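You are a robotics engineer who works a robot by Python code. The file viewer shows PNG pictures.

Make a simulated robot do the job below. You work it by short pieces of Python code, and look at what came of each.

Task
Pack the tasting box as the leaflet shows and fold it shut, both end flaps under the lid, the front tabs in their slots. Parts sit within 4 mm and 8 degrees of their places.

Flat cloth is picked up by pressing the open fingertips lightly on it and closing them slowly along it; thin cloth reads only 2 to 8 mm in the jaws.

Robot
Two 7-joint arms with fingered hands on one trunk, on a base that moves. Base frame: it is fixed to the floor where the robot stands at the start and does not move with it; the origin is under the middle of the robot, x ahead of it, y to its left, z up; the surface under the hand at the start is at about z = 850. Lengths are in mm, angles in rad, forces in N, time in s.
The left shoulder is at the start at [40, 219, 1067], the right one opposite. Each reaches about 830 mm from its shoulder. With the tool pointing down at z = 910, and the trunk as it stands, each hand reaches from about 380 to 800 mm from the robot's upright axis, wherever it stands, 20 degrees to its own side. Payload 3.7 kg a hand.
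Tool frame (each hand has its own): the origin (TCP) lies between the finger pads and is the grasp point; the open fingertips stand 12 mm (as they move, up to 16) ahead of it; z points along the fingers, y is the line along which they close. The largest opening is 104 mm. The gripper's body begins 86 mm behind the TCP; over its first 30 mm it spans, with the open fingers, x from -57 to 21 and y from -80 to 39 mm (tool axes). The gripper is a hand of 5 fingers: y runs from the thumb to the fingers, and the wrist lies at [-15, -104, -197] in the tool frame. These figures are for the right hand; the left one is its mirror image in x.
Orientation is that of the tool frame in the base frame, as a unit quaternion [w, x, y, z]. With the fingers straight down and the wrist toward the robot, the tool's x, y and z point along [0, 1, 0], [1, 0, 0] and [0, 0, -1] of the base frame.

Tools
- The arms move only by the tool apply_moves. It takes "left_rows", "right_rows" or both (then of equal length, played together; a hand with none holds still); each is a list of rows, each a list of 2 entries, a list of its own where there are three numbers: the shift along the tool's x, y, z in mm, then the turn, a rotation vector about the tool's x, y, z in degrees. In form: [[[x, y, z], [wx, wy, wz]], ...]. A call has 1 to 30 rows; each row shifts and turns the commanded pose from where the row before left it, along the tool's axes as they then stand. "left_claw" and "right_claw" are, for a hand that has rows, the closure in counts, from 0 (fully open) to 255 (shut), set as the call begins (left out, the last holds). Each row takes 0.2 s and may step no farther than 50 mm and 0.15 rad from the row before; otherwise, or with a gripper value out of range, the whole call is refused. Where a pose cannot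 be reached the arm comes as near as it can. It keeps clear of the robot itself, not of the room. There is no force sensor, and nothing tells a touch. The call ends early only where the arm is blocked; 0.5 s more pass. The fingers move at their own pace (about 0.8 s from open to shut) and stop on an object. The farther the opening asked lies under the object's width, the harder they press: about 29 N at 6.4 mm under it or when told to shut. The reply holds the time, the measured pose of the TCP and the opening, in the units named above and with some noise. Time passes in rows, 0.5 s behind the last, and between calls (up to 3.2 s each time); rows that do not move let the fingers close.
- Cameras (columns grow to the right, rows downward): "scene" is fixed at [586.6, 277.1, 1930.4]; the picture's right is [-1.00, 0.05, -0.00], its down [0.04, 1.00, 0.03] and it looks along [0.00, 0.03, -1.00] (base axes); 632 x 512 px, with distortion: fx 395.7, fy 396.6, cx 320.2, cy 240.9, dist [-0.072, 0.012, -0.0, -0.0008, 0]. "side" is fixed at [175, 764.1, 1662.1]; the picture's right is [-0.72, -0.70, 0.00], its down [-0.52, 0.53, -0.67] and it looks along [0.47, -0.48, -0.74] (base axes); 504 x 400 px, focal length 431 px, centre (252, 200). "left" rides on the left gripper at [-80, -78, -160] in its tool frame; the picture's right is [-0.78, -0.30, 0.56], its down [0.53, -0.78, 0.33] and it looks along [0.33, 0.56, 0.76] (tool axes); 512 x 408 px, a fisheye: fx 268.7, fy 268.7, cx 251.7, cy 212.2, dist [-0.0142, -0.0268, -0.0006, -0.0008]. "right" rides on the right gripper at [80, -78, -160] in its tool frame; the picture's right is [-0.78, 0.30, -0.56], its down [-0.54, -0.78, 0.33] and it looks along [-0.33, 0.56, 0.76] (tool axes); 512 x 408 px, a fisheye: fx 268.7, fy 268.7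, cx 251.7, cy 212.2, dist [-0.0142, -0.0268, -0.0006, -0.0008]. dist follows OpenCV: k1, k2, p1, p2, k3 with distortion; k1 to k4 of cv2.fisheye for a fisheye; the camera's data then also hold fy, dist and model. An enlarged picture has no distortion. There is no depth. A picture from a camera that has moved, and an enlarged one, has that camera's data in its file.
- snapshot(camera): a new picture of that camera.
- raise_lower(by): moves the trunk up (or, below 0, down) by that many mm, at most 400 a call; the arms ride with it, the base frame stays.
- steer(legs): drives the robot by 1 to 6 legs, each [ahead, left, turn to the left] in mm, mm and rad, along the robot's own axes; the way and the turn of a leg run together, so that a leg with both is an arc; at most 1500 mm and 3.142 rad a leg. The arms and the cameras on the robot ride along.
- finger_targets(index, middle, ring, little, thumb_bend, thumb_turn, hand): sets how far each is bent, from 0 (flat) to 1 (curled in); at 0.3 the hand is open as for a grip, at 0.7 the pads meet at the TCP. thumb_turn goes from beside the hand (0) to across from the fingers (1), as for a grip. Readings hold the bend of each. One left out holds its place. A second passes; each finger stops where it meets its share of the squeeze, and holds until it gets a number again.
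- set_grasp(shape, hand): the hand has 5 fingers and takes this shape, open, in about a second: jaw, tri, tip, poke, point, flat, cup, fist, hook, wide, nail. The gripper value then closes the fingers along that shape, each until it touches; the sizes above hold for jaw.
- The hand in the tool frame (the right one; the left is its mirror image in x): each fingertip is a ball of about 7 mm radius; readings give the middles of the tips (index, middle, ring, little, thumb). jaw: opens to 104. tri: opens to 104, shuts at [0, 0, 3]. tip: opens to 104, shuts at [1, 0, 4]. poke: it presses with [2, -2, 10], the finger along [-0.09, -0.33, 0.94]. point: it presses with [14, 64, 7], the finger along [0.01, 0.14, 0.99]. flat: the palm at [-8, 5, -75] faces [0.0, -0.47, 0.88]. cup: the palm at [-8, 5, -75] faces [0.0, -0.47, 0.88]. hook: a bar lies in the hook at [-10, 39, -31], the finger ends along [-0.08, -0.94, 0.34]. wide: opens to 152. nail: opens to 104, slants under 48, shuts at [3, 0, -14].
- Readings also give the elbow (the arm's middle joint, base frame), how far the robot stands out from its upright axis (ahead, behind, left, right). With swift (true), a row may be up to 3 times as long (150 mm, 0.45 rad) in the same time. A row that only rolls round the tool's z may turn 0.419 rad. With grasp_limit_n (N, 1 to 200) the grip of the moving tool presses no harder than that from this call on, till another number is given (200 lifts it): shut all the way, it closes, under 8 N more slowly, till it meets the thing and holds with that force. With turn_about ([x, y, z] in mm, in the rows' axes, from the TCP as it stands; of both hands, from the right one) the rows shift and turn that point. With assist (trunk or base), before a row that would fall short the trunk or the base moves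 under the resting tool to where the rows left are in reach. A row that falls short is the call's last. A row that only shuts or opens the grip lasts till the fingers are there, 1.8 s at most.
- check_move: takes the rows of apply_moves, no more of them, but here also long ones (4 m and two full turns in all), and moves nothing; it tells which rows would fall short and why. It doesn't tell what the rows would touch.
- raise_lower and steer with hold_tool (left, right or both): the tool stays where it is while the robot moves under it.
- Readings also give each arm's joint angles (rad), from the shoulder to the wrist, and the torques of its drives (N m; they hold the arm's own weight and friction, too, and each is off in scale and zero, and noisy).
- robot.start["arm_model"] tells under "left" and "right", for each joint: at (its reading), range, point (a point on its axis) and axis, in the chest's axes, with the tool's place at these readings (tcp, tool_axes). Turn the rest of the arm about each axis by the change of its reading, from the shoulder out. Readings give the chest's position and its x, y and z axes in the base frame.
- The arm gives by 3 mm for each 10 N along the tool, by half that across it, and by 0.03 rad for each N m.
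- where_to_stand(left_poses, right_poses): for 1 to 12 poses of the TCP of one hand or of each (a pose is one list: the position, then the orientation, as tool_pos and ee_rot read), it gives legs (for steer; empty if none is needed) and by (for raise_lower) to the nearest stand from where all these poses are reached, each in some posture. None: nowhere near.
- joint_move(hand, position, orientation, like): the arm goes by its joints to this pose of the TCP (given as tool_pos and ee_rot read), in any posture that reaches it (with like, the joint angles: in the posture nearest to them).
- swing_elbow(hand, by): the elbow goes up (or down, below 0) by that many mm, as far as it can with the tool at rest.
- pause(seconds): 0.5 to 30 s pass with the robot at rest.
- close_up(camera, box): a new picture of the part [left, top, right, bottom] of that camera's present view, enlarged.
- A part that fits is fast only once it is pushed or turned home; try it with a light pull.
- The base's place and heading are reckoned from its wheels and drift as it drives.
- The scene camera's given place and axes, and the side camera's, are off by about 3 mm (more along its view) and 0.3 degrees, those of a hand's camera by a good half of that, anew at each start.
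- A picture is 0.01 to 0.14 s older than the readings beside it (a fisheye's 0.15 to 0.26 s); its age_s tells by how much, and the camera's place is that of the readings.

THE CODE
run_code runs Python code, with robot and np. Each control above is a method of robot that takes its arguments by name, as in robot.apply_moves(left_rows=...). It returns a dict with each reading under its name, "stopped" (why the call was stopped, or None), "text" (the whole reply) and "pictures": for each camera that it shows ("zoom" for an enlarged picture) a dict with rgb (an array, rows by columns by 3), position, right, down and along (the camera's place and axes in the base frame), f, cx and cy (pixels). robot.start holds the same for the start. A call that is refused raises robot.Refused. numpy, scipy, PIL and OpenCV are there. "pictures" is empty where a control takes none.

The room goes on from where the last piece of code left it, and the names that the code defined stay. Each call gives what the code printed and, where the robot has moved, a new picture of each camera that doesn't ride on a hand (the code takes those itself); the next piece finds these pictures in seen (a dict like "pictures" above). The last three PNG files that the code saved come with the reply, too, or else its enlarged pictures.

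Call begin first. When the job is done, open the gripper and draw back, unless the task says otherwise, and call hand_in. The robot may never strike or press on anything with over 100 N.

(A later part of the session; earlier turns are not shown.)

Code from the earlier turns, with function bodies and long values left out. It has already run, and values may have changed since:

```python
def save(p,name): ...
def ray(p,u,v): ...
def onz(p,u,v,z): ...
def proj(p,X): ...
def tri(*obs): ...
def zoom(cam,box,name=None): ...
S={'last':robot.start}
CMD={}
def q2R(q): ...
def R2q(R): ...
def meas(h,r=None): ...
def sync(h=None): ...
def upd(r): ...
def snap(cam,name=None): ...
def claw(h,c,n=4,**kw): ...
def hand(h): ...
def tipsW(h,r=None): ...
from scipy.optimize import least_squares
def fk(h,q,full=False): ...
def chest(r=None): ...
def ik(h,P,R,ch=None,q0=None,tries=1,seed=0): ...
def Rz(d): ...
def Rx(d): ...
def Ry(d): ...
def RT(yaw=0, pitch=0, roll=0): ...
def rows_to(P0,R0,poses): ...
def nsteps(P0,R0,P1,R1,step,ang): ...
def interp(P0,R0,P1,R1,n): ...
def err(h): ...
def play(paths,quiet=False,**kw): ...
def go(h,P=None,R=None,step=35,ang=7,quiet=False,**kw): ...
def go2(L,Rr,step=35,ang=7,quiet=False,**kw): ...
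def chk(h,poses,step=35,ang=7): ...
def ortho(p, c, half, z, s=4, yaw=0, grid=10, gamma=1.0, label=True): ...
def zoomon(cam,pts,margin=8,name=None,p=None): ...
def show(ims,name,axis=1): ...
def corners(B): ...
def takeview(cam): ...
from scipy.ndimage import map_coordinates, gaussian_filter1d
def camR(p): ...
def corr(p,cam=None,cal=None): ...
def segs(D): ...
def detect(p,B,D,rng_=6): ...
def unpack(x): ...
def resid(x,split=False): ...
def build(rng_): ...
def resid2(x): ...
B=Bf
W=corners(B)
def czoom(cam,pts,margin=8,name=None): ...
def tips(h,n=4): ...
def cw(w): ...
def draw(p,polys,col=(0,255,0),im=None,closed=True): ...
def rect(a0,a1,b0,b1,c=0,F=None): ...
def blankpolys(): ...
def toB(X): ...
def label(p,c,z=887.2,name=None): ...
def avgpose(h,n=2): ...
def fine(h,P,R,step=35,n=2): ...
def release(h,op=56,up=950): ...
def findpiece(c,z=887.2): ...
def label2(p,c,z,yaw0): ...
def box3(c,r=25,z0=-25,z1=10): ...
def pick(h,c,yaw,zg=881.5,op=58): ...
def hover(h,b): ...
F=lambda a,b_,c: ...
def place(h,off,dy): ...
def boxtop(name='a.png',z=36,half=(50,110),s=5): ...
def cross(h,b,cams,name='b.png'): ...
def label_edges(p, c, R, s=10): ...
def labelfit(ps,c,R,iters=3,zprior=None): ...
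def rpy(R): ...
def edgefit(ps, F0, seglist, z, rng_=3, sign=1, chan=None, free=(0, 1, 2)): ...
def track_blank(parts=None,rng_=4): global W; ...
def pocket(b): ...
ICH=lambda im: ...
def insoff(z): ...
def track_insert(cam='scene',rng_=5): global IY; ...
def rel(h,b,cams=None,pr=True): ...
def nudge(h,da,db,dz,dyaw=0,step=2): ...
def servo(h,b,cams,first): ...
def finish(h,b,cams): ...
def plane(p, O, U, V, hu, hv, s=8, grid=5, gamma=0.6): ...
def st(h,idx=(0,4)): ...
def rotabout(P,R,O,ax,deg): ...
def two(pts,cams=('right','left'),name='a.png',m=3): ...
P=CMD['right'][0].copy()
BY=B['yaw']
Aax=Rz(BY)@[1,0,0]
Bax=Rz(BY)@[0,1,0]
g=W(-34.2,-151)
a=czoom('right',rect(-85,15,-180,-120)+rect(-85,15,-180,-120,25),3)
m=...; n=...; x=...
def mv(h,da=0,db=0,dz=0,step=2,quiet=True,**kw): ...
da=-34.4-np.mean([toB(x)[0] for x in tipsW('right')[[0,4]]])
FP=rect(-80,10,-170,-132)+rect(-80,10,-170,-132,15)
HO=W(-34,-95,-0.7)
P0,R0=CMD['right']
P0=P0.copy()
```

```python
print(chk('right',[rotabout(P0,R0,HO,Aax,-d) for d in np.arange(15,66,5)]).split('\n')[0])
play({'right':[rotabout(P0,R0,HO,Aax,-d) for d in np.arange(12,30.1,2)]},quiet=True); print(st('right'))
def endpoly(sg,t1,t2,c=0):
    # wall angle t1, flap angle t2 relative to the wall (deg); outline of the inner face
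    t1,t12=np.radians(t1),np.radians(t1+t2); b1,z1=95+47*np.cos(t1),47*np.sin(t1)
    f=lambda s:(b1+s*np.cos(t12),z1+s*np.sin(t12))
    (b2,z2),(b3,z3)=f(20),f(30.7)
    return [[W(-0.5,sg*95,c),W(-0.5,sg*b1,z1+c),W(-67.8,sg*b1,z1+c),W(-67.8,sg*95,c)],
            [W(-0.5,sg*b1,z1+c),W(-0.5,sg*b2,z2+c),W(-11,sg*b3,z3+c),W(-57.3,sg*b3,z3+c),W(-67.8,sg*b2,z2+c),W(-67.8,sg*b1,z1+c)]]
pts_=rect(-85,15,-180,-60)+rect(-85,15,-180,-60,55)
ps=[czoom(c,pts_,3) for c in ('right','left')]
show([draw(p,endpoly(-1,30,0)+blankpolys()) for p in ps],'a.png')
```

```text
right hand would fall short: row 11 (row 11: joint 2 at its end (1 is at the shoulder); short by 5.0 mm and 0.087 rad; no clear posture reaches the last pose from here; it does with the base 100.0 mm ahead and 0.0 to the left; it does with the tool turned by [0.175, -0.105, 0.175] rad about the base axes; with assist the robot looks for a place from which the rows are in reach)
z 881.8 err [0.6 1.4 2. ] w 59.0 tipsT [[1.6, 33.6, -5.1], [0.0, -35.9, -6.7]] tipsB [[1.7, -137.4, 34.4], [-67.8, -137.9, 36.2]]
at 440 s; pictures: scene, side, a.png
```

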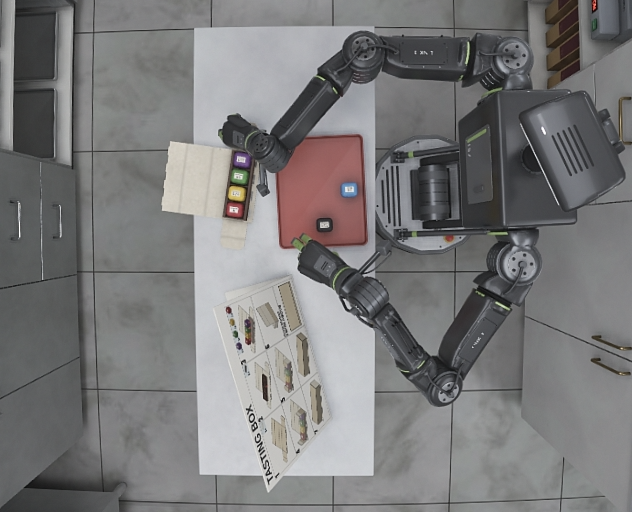

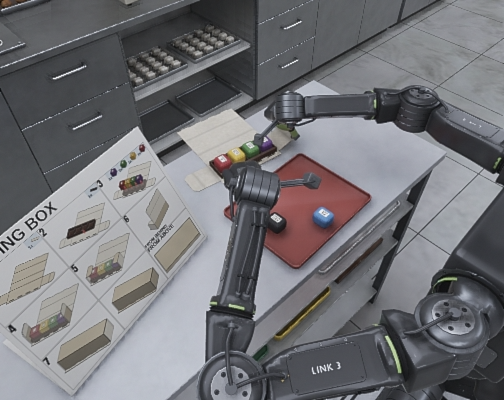

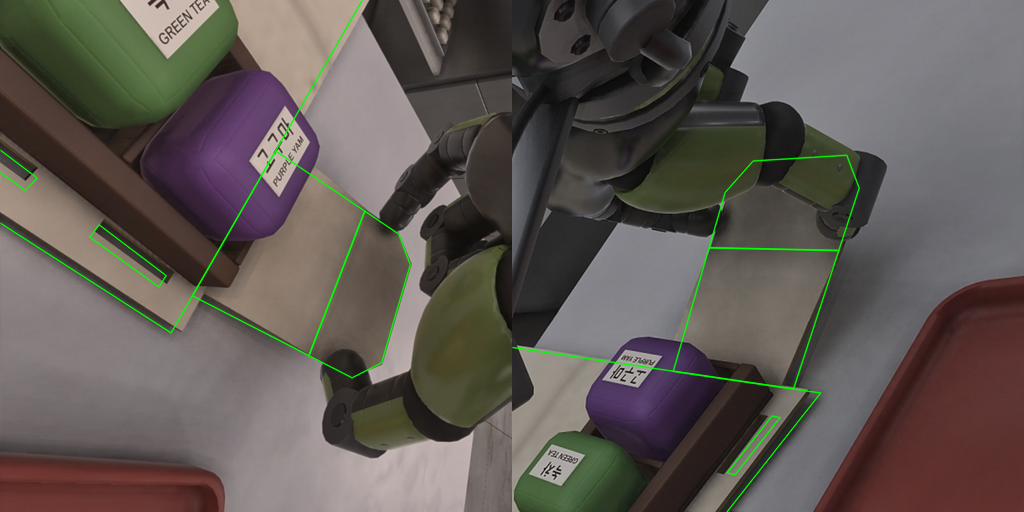

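```python
pts_=rect(-85,180,-180,180)
z=czoom('scene',pts_,3); show(draw(z,endpoly(-1,30,0)+endpoly(1,0,0)+blankpolys()),'a.png')
z=czoom('side',rect(-85,60,-180,180),3); show(draw(z,endpoly(-1,30,0)+endpoly(1,0,0)+blankpolys()),'b.png')
z=czoom('left',rect(-85,10,-150,100),3); z2=czoom('left',rect(-85,-50,-150,-60),3); show([z['rgb'],z2['rgb']],'c.png')
```

```text
at 440 s; pictures: a.png, b.png, c.png
```

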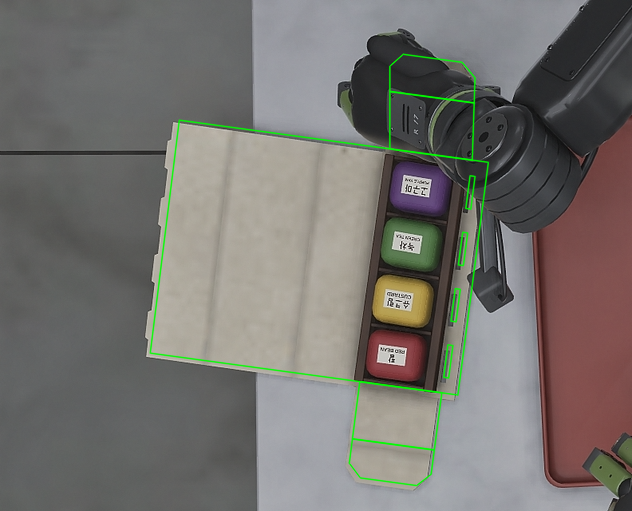

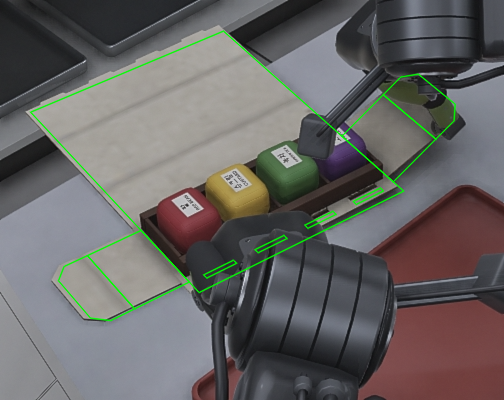

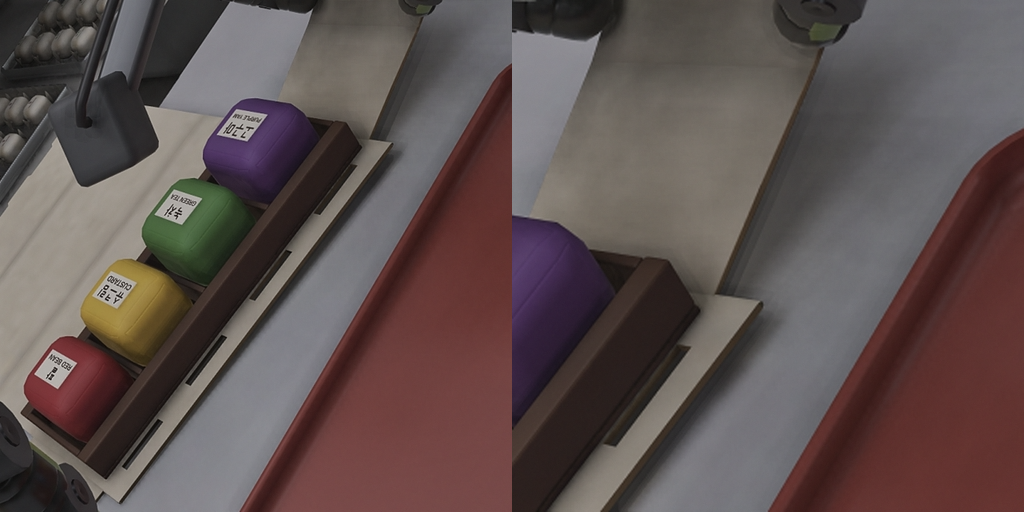

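```python
path=[]
for d in np.arange(32,42.1,2):
    P,R=rotabout(P0,R0,HO,Aax,-d); path.append((P-np.array([0,0,(d-30)/12*4.0]),R))
play({'right':path},quiet=True); print(st('right'))
z=czoom('left',rect(-85,10,-150,100),3); z2=czoom('left',rect(-85,-50,-150,-60),3); show([z['rgb'],z2['rgb']],'c.png')
z3=czoom('right',pts_[:0]+rect(-85,15,-180,-60)+rect(-85,15,-180,-60,55),3); z4=czoom('side',rect(-85,10,-180,0)+rect(-85,10,-180,0,50),3)
show([draw(p,endpoly(-1,42,0)+blankpolys()) for p in (z3,z4)],'a.png')
```

```text
z 886.1 err [-1.1  1.4  1. ] w 59.0 tipsT [[1.6, 33.6, -5.1], [0.0, -35.9, -6.7]] tipsB [[0.1, -130.0, 37.7], [-69.4, -129.8, 39.9]]
at 442 s; pictures: scene, side, c.png, a.png
```

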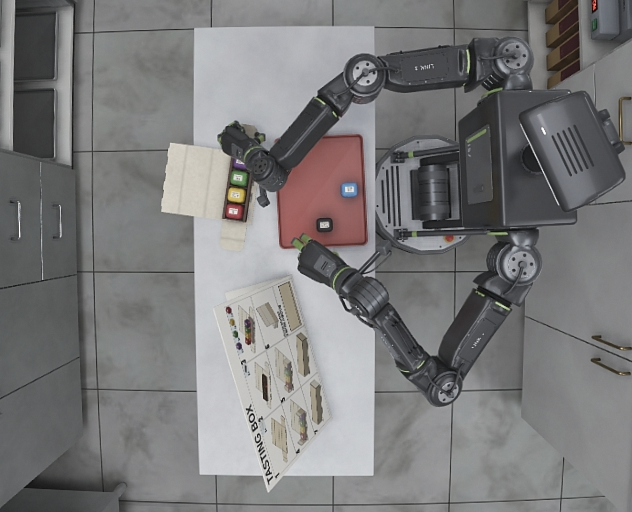

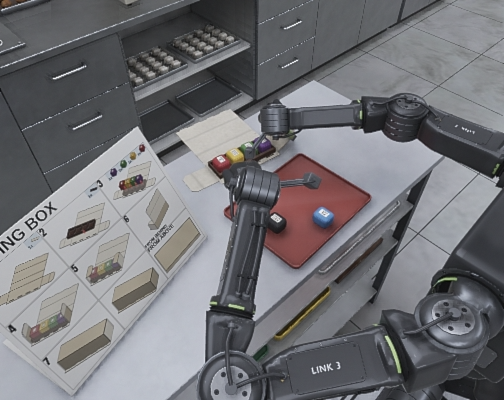

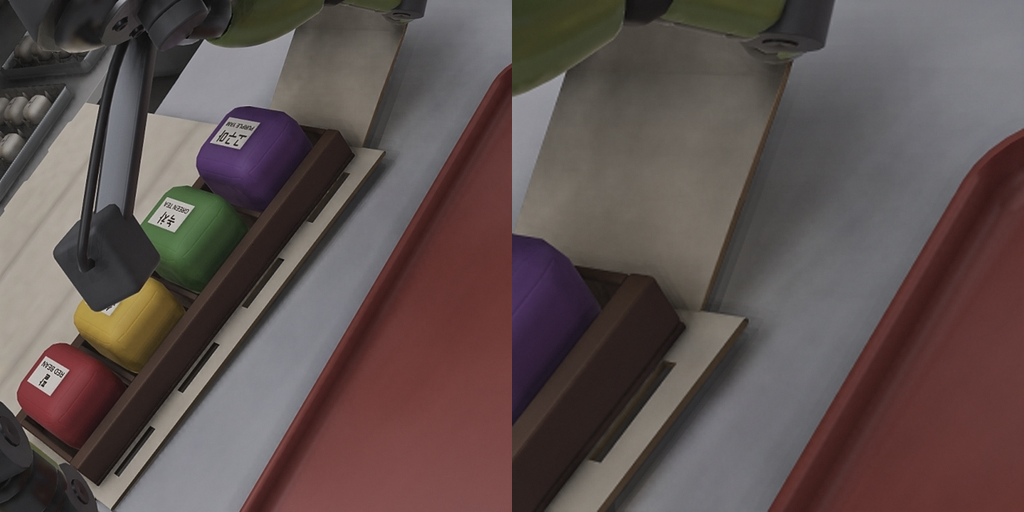

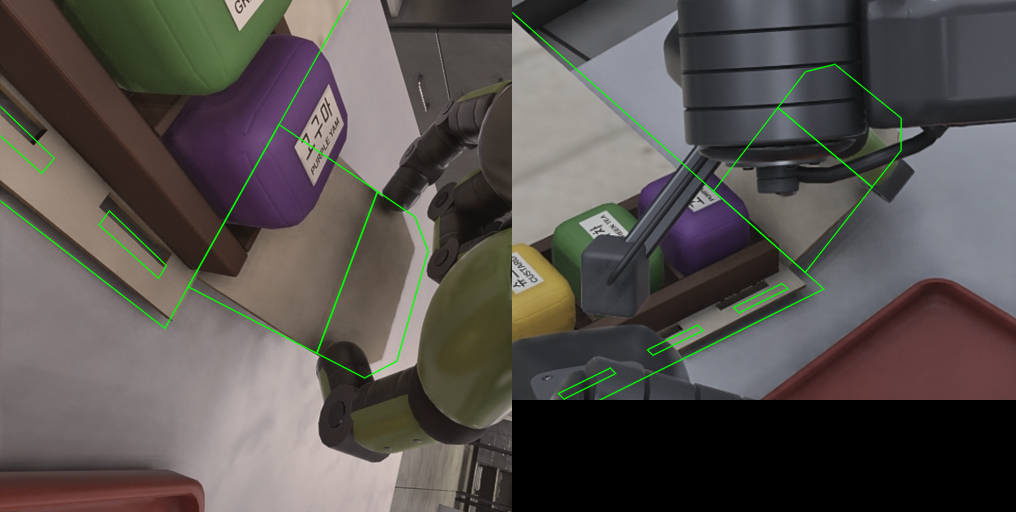

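```python
path=[]
for d in np.arange(39,14,-3):
    P,R=rotabout(P0,R0,HO,Aax,-d); path.append((P-np.array([0,0,min(4,(d-15)/27*4.0+1)])+Bax*min(3,(42-d)/9),R))
play({'right':path},quiet=True); print(st('right'))
z3=czoom('right',rect(-85,15,-180,-60)+rect(-85,15,-180,-60,35),3)
claw('right',92,n=4); print(st('right'))
z4=czoom('right',rect(-85,15,-180,-60)+rect(-85,15,-180,-60,35),3)
mv('right',dz=40,step=10); go('right',W(-120,-230,110),RT(0),quiet=True)
track_blank(parts=[0,1,2,3,4,5,6,7],rng_=9); track_blank(parts=[0,1,2,3,4,5,6,7],rng_=3); track_insert()
show([z3['rgb'],z4['rgb']],'a.png')
pts_=rect(-85,15,-180,-60)+rect(-85,15,-180,-60,35)
show([draw(czoom(c,pts_,3),endpoly(-1,0,0)+blankpolys()) for c in ('right','left')],'b.png')
```

```text
z 867.3 err [-2.7 -0.6  1.9] w 55.9 tipsT [[-0.4, 35.0, -7.8], [-0.9, -36.0, -8.2]] tipsB [[0.2, -145.1, 24.1], [-70.8, -145.6, 24.0]]
z 867.6 err [-2.5 -0.5  2.2] w 66.1 tipsT [[-0.5, 39.6, -0.3], [0.2, -40.9, -0.8]] tipsB [[5.0, -147.0, 17.1], [-75.5, -146.3, 16.9]]
blank moved [2.  3.5 0.1] 127 0.05 now [835.1 139.3 -10.4]
blank moved [ 0. -0.  0.] 127 0.04 now [835.2 139.3 -10.4]
insert [-34.7   0.2  -0.8] 47 0.07
at 448 s; pictures: scene, side, a.png, b.png
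```

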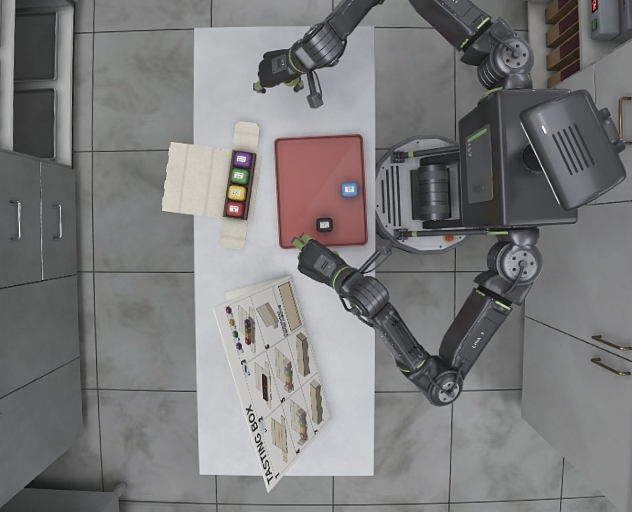

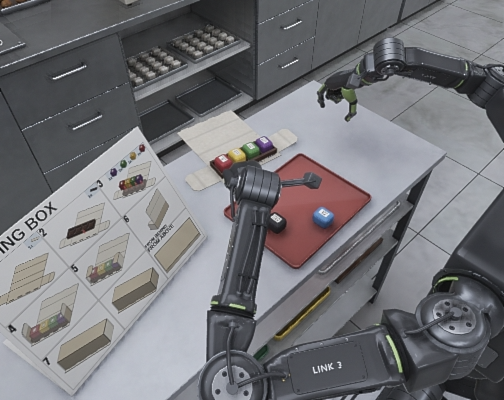

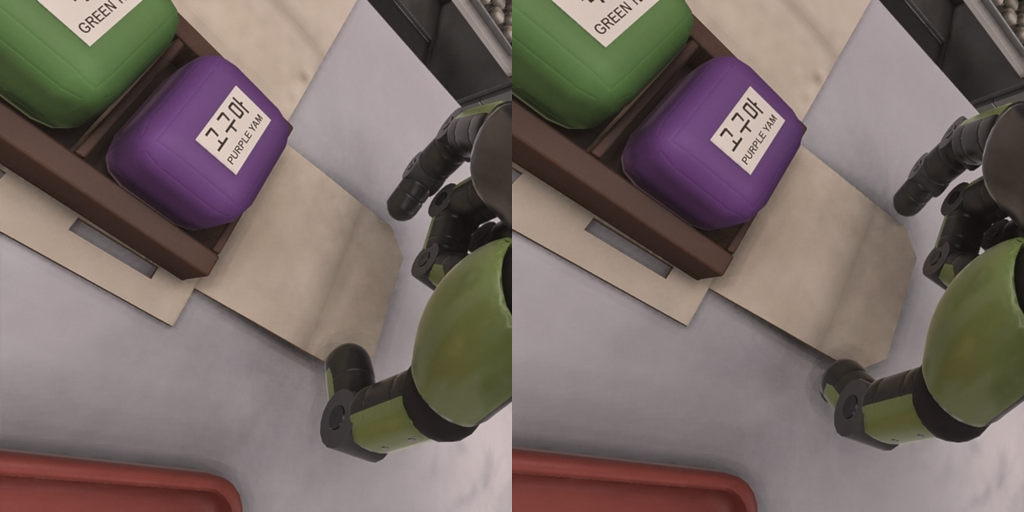

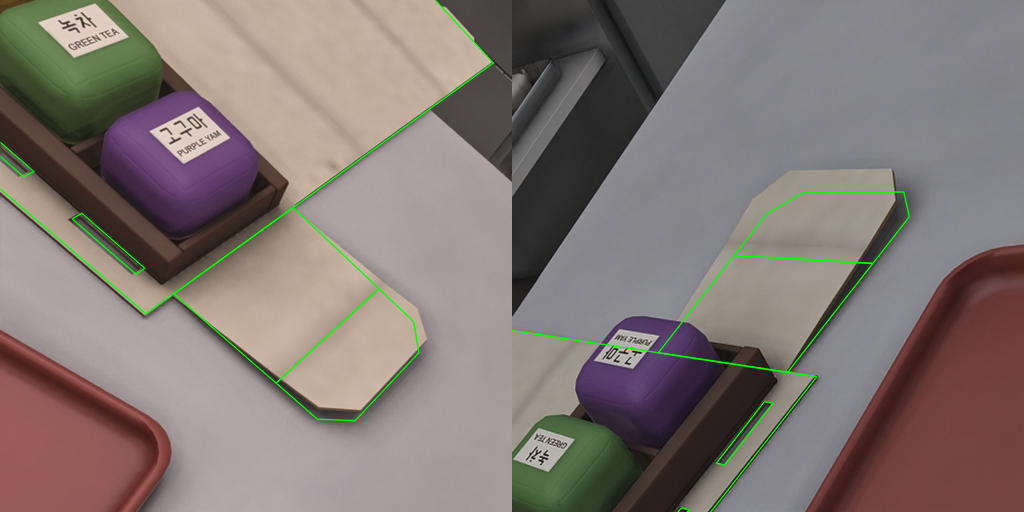

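```python
def segfit(ps,model,x0,scale,rng_px=7,iters=4,chan=None,minstep=8):
    # model(x)-> list of (P,Q) 3D edges; generic edge snapping, strongest gradient near the projection
    x=np.array(x0,float)
    for it in range(iters):
        E=[]; M=model(x)
        for j,p in enumerate(ps):
            im=np.asarray(p['rgb']).astype(float); H,Wd=im.shape[:2]
            ch=(im[...,0]+im[...,1])/2-0.35*im[...,2] if chan is None else chan(im)
            for k,(P,Q) in enumerate(M):
                uv=proj(p,[P,Q]); d=uv[1]-uv[0]; L=np.linalg.norm(d)
                if L<5: continue
                n=np.array([-d[1],d[0]])/L; t=np.arange(-rng_px,rng_px+.1,.25)
                for s_ in np.linspace(.12,.88,max(3,int(L/minstep))):
                    c=uv[0]+d*s_; pts=c+t[:,None]*n
                    if pts.min()<1 or pts[:,0].max()>Wd-2 or pts[:,1].max()>H-2: continue
                    g=np.abs(gaussian_filter1d(map_coordinates(ch,[pts[:,1],pts[:,0]],order=1),3,order=1)); i=int(np.argmax(g))
                    if g[i]>0.8 and 1<i<len(t)-2: E.append((j,k,*pts[i]))
        E=np.array(E)
        def f(y):
            M=model(y); out=[]
            for j,p in enumerate(ps):
                e=E[E[:,0]==j]; k=e[:,1].astype(int); U=proj(p,[m[0] for m in M])[k]; V=proj(p,[m[1] for m in M])[k]
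                d=V-U; out.append(((e[:,2]-U[:,0])*d[:,1]-(e[:,3]-U[:,1])*d[:,0])/np.linalg.norm(d,axis=1))
            return np.concatenate(out+[(y-np.array(x0))/np.array(scale)])
        o=least_squares(f,x,loss='cauchy',f_scale=1.5); x=o.x
    return x,len(E),float(np.median(np.abs(o.fun)))
def endedges(sg):
    def m(x):
        w,f=endpoly(sg,x[0],x[1]); return [(w[0],w[1]),(w[2],w[3])]+[(f[i],f[i+1]) for i in range(5)]
    return m
ps=[czoom(c,pts_,3) for c in ('right','left')]
x,n,m=segfit(ps,endedges(-1),[6,2],[10,10]); print(x,n,m)
show([draw(p,endpoly(-1,*x)) for p in ps],'b.png')
# room in front of the base
zb=zoom('side',[300,280,440,400],'a.png'); zb2=zoom('scene',[360,130,440,260],'c.png')
```

```text
[ 7.8 -0. ] 124 0.9992041333512949
at 448 s; pictures: b.png, a.png, c.png
```

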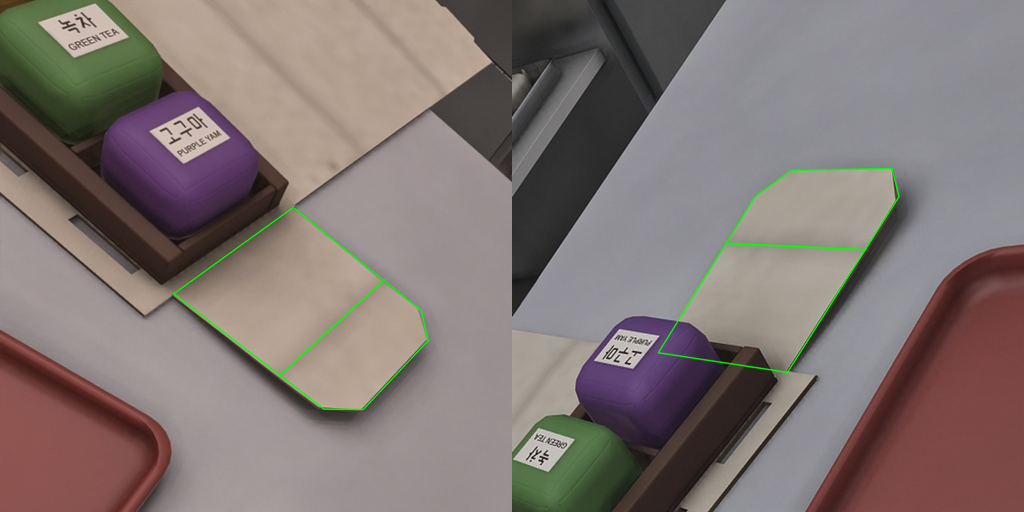

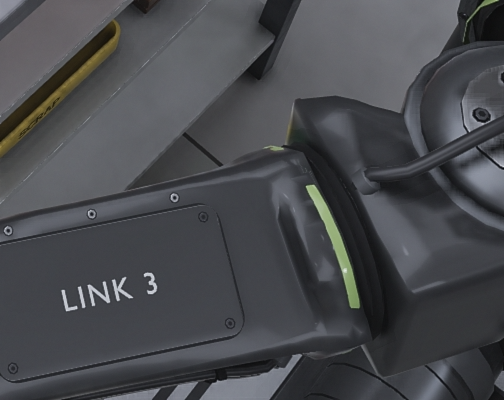

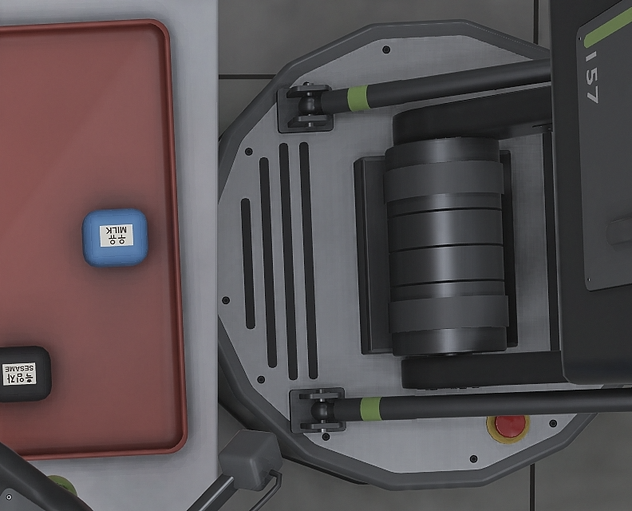

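```python
p=corr(zb,'side')
for z in [0,50,100,150,200]: print(z,'leg foot',onz(p,260,78,z),'low shelf edge',onz(p,130,185,z),onz(p,270,40,z))
p2=corr(zb2,'scene')
for z in [200,250,300]: print(z,onz(p2,385,20,z),onz(p2,430,491,z))
print('table near edge',onz(p2,217,100,849.7),onz(p2,217,400,849.7))
go('right',(560,-60,1000),RT(0),quiet=True); go('left',(540,340,1040),RT(0),quiet=True)
pr=snap('right','a.png'); zc=zoom('side',[300,170,460,330],'b.png')
```

```text
0 leg foot [ 430.5 -243.4    0. ] low shelf edge [463.3 -12.2   0. ] [ 451.8 -299.     0. ]
50 leg foot [ 422.8 -213.1   50. ] low shelf edge [454.7  11.1  50. ] [ 443.5 -267.    50. ]
100 leg foot [ 415.1 -182.8  100. ] low shelf edge [446.   34.5 100. ] [ 435.2 -235.   100. ]
150 leg foot [ 407.5 -152.5  150. ] low shelf edge [437.4  57.8 150. ] [ 426.9 -203.1  150. ]
200 leg foot [ 399.8 -122.2  200. ] low shelf edge [428.7  81.1 200. ] [ 418.6 -171.1  200. ]
200 [ 143.7 -119.   200. ] [115.1 408.9 200. ]
250 [ 156.5 -107.6  250. ] [128.8 405.1 250. ]
300 [169.3 -96.1 300. ] [142.4 401.3 300. ]
table near edge [429.3  79.3 849.7] [438.7 288.3 849.7]
at 451 s; pictures: scene, side, a.png, b.png
```

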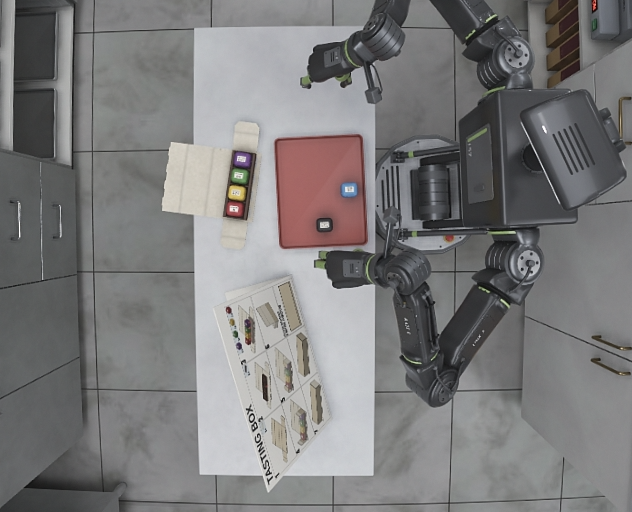

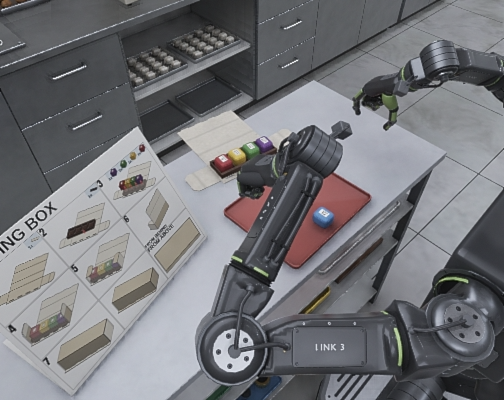

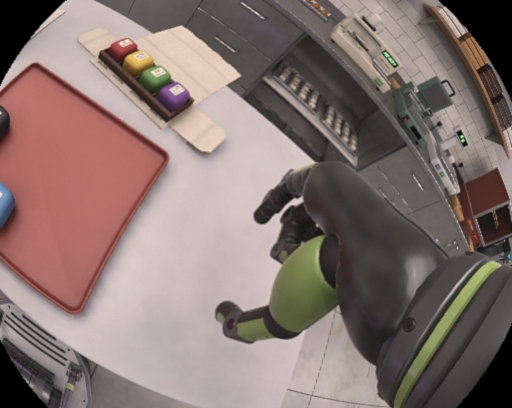

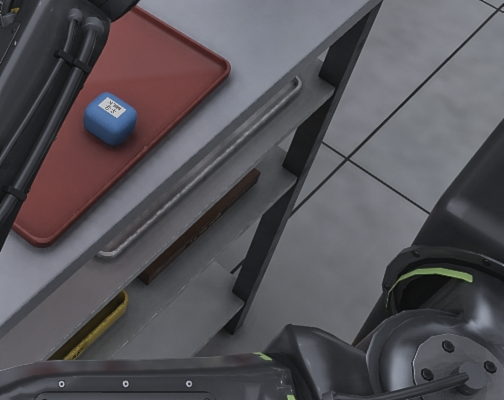

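```python
upd(robot.set_grasp(shape='poke',hand='left')); hand('left')
upd(robot.set_grasp(shape='tip',hand='right')); claw('right',cw(80),n=5,grasp_limit_n=12); hand('right')
go2((np.array((640,230,1000.)),RT(-35,0,-30)),(np.array((600,-60,990.)),RT(30,10)))
T,Pw=tips('left',2); P,R=avgpose('left',1); print(T)
c=P+R@[0,0,-40]; z=czoom('right',box3(c,60,-60,60),2); print(R.T@(z['position']-c))
show(plane(z,c,R[:,1],-R[:,2],80,70,s=5,grid=10),'a.png')
```

```text
left poke w 0.0 bend [0.7, 0.92, 0.93, 0.92, 1.0, 0.95] tips [[-2.4, 4.1, 4.1], [7.6, -3.6, -45.2], [25.2, -7.5, -51.6], [39.0, -10.1, -55.3], [-11.2, 0.5, -39.0]]
right tip w 79.8 bend [0.39, 0.93, 0.95, 0.96, 0.39, 0.99] tips [[0.3, 47.2, 4.0], [-8.8, -3.7, -46.9], [-25.7, -7.3, -56.1], [-36.5, -8.3, -61.6], [-0.3, -47.9, 3.6]]
left at [640.4 231.1 999.7] err [ 0.4  1.1 -0.3] [ 0.1 -0.  -0.1]
right at [598.7 -59.6 991.8] err [-1.3  0.4  1.8] [ 0.  -0.1  0.1]
[[ -2.3   0.9   3. ]
 [  8.7  -3.6 -46.4]
 [ 25.2  -6.7 -54.6]
 [ 38.1  -8.9 -60.1]
 [ -6.6  -3.5 -41.1]]
[-348.6   17.8   85.3]
at 460 s; pictures: scene, side, a.png
```

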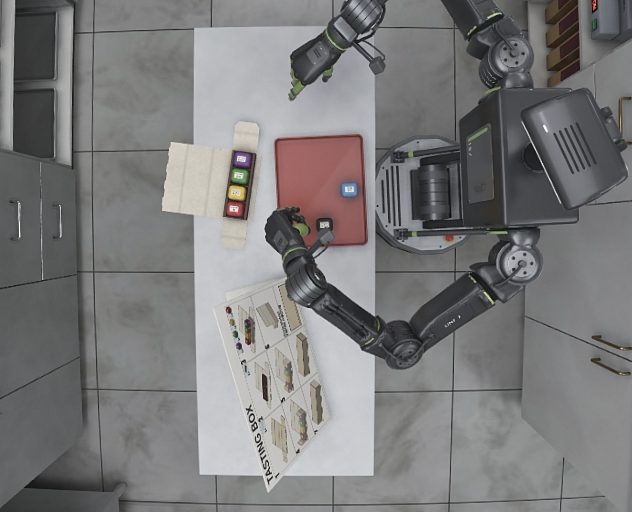

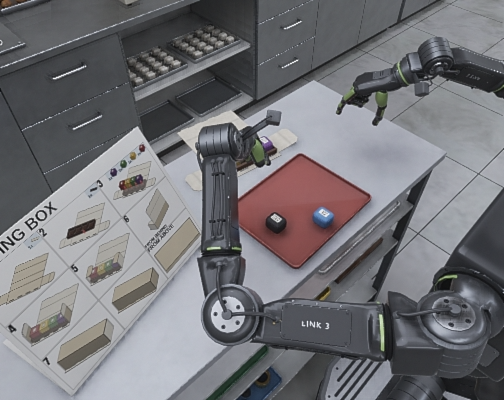

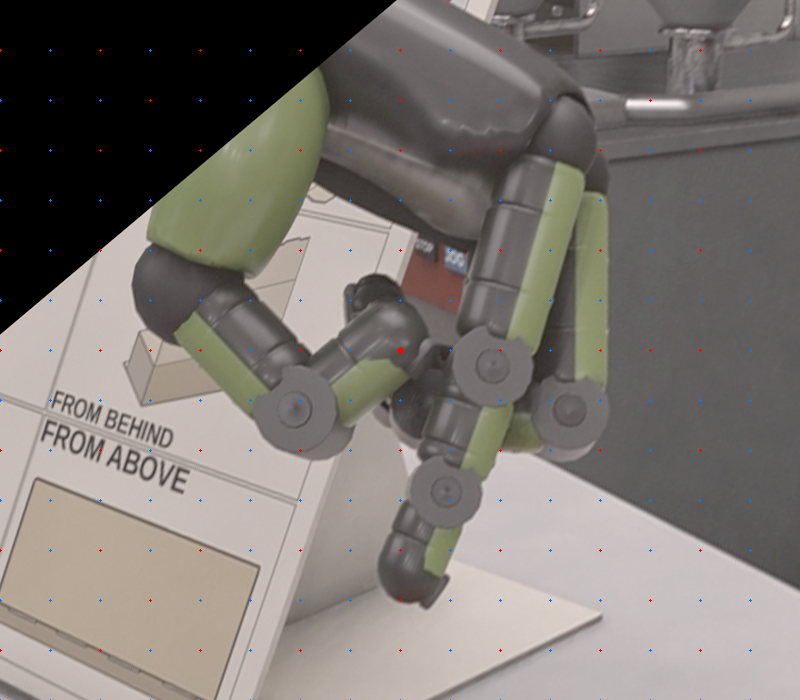

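```python
BY=B['yaw']; Aax=Rz(BY)@[1,0,0]; Bax=Rz(BY)@[0,1,0]
def chain(sg,t1,t2,s):
    t1,t12=np.radians(t1),np.radians(t1+t2); return W(-34.2,sg*(95+47*np.cos(t1)+s*np.cos(t12)),-0.75+47*np.sin(t1)+s*np.sin(t12))
def tcp_for(X,R,off=(0,0,3.8)): return np.array(X)-R@np.array(off)
RL=RT(BY,0,-22); offL=(-2.3,0.9,3.0)
go('left',tcp_for(W(-34,22,110),RL,offL),RL,quiet=True)
Rr=RT(BY,0,5); X=chain(-1,7.8,0,16.5); print(toB(X))
go('right',tcp_for(X+[0,0,70],Rr),Rr,quiet=True); fine('right',tcp_for(X+[0,0,18],Rr),Rr,step=15); go('right',tcp_for(X+[0,0,-0.5],Rr),step=3,quiet=True); print(st('right'),S['last']['right_joint torques'][:4])
pts_=rect(-85,15,-180,-90)+rect(-85,15,-180,-90,25)
two(pts_,('right','left'))
```

```text
[ -34.2 -157.9    7.9]
z 860.9 err [ 0.6  0.6 -1.4] w 79.8 tipsT [[0.3, 47.2, 4.0], [-0.3, -47.9, 3.6]] tipsB [[13.5, -156.9, 5.6], [-81.6, -157.5, 6.3]] [17.08, -1.25, 4.07, 2.52]
at 468 s; pictures: scene, side, a.png
```

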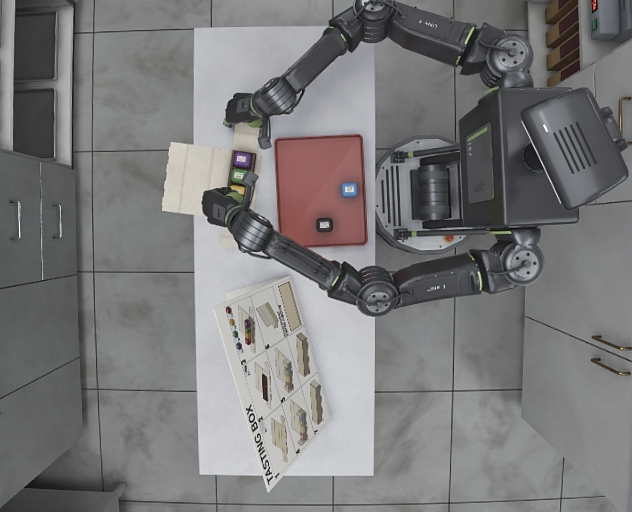

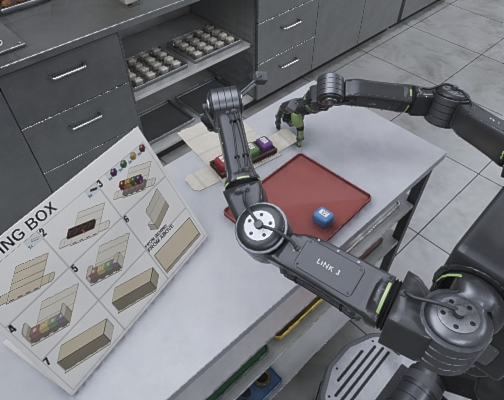

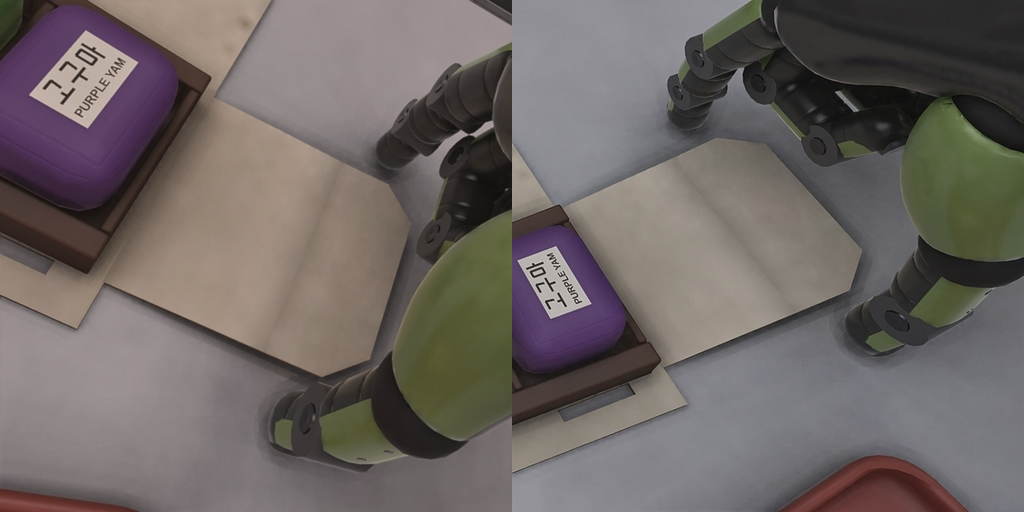

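```python
mv('right',dz=1.2); claw('right',255,n=7,grasp_limit_n=10); print(st('right'))
fine('left',tcp_for(W(-34,22,36+7+12),RL,offL),RL,step=15)
for dz in [-9,-2,-2,-1.5,-1.5]:
    mv('left',dz=dz,step=3); print(st('left',(0,)),S['last']['left_joint torques'][:4])
    if err('left')[0][2]>3.3: break
two(pts_,('right','left'))
czoom('side',box3(W(-34,22,40),60,-30,30),3,'b.png');
```

```text
z 864.1 err [0.7 1.5 0.6] w 61.5 tipsT [[0.0, 37.1, 3.7], [0.8, -40.5, 3.0]] tipsB [[3.3, -156.4, 9.1], [-74.2, -155.5, 10.2]]
z 899.0 err [-1.5  1.1 -0.1] w 0.0 tipsT [[-2.3, 0.9, 3.0]] tipsB [[-35.7, 22.8, 45.9]] [17.52, -0.65, 5.4, 2.08]
z 898.8 err [-1.8  1.8  1.7] w 0.0 tipsT [[-1.7, 0.5, 3.8]] tipsB [[-36.5, 23.7, 44.7]] [15.33, -0.99, 4.76, 1.36]
z 898.6 err [-1.8  1.7  3.5] w 0.0 tipsT [[-1.7, 0.5, 3.8]] tipsB [[-36.5, 23.6, 44.6]] [13.96, -1.46, 3.32, 1.17]
at 476 s; pictures: scene, side, a.png, b.png
```

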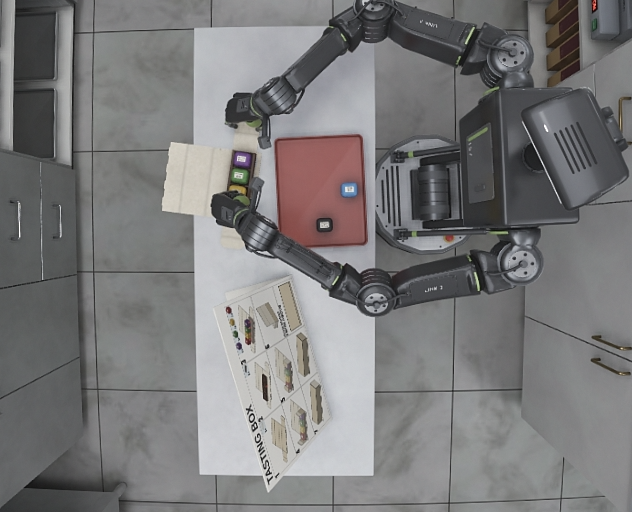

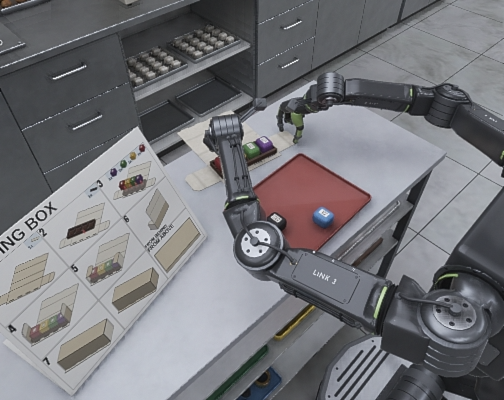

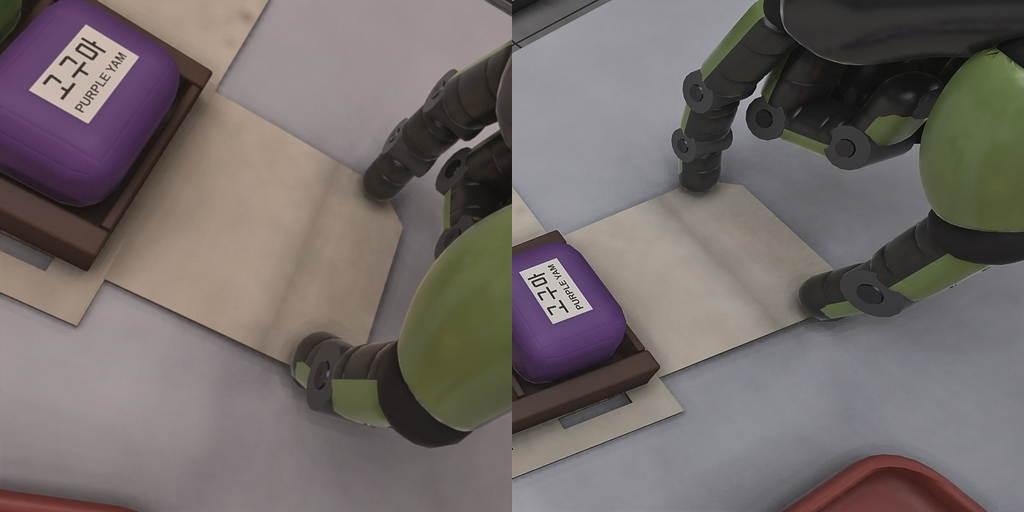

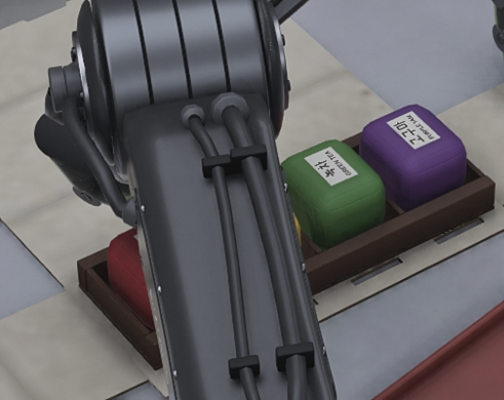

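```python
def pinchpt(h): 
    T=np.array(S['last'][h+'_fingertips']); return (T[0]+T[4])/2
offR=pinchpt('right'); X0=meas('right')[0]+meas('right')[1]@offR; print(toB(X0),offR)
HO=W(-34,-95,-0.75)
def arcpose(th,th0=7.8,shrink=0.3):
    X,_=rotabout(X0,np.eye(3),HO,Aax,-(th-th0)); v=X-HO; v-=Aax*(v@Aax); X=X-v/np.linalg.norm(v)*shrink
    R=RT(BY,0,5+min(1,(th-th0)/70)*17); return tcp_for(X,R,offR),R
play({'right':[arcpose(t) for t in np.arange(10,50.1,2.5)]},quiet=True); print(st('right')); print(st('left',(0,)))
pts_=rect(-85,15,-175,-60)+rect(-85,15,-160,-60,70)
ps=[czoom(c,pts_,3) for c in ('right','left')]
x,n,m=segfit(ps,endedges(-1),[49,4],[10,10]); print(x,n,m)
show([draw(p,endpoly(-1,*x)+blankpolys()) for p in ps],'a.png')
```

```text
[ -35.6 -155.6    9.7] [ 0.6 -1.9  3.6]
z 904.0 err [0.2 1.3 2.1] w 0.0 tipsT [[2.7, -2.1, 1.9], [-7.0, -1.2, 0.8]] tipsB [[-36.0, -129.8, 51.7], [-35.0, -139.4, 50.2]]
z 894.8 err [-2.   1.7 -0.3] w 0.0 tipsT [[-4.1, -7.7, -1.7]] tipsB [[-44.9, 23.4, 46.8]]
[50.8 -0.7] 27 3.2391544591771155
at 481 s; pictures: scene, side, a.png
```

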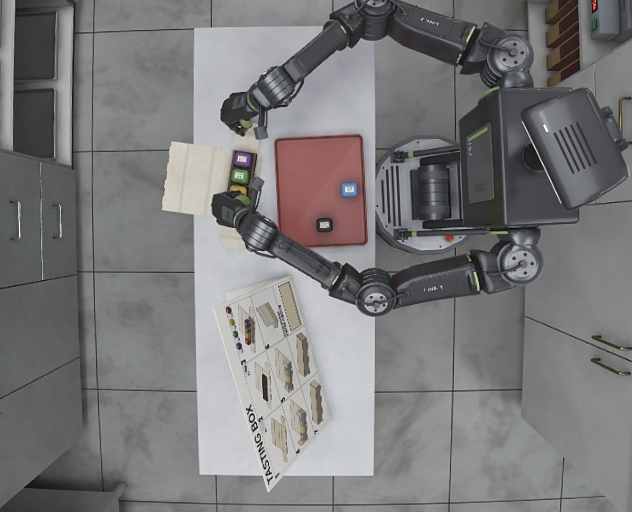

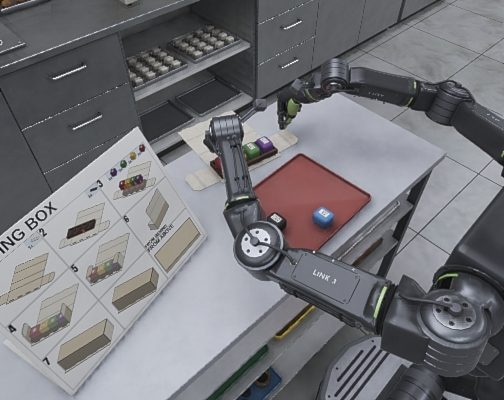

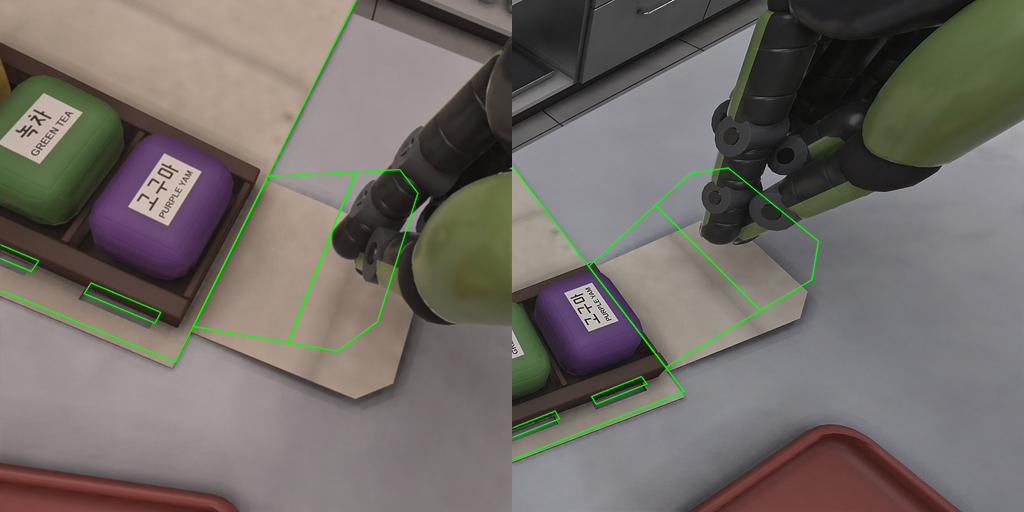

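```python
hand('left')
a=czoom('left',box3(W(-34,22,40),40,-30,30),3)
mv('left',dz=30,step=8); hand('left'); robot.pause(seconds=1); upd(robot.pause(seconds=0.5)); hand('left')
go2((W(-150,220,170),RT(BY,0,-10)),(W(-110,-220,120),RT(0)),quiet=True); hand('left')
track_blank(parts=[0,1,2,3,4,5,6,7],rng_=6); track_blank(parts=[0,1,2,3,4,5,6,7],rng_=3); track_insert(); boxtop('b.png')
pts_=rect(-85,15,-180,-60)+rect(-85,15,-180,-60,35)
ps=[czoom(c,pts_,3) for c in ('right','left')]
x,n,m=segfit(ps,endedges(-1),[8,0],[10,10]); print(x,n,m)
show([a['rgb']]+[draw(p,endpoly(-1,*x)) for p in ps],'a.png')
```

```text
left poke w 0.0 bend [0.74, 0.93, 0.95, 0.96, 1.0, 1.0] tips [[-4.1, -7.7, -1.7], [8.7, -3.6, -46.4], [25.2, -6.7, -54.6], [38.1, -8.9, -60.1], [-6.6, -3.5, -41.1]]
left poke w 0.0 bend [0.71, 0.93, 0.95, 0.96, 1.0, 1.0] tips [[-3.1, -2.1, 2.5], [8.7, -3.6, -46.4], [25.2, -6.7, -54.6], [38.1, -8.9, -60.1], [-5.8, -4.1, -41.3]]
left poke w 0.0 bend [0.71, 0.93, 0.95, 0.96, 1.0, 1.0] tips [[-3.5, 0.4, 2.2], [8.7, -3.6, -46.4], [25.2, -6.7, -54.6], [38.1, -8.9, -60.1], [-5.6, -3.0, -41.4]]
left poke w 0.0 bend [0.71, 0.93, 0.95, 0.96, 1.0, 1.0] tips [[-3.5, 0.4, 2.2], [8.7, -3.6, -46.4], [25.2, -6.7, -54.6], [38.1, -8.9, -60.1], [-5.6, -3.0, -41.4]]
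blank moved [-1.  -0.3 -0.5] 127 0.05 now [834.1 139.2 -10.9]
blank moved [-0. -0.  0.] 127 0.02 now [834.1 139.1 -10.9]
insert [-35.1   0.   -0.9] 47 0.09
[5.9 0.8] 111 0.9993913662893248
at 503 s; pictures: scene, side, b.png, a.png
```

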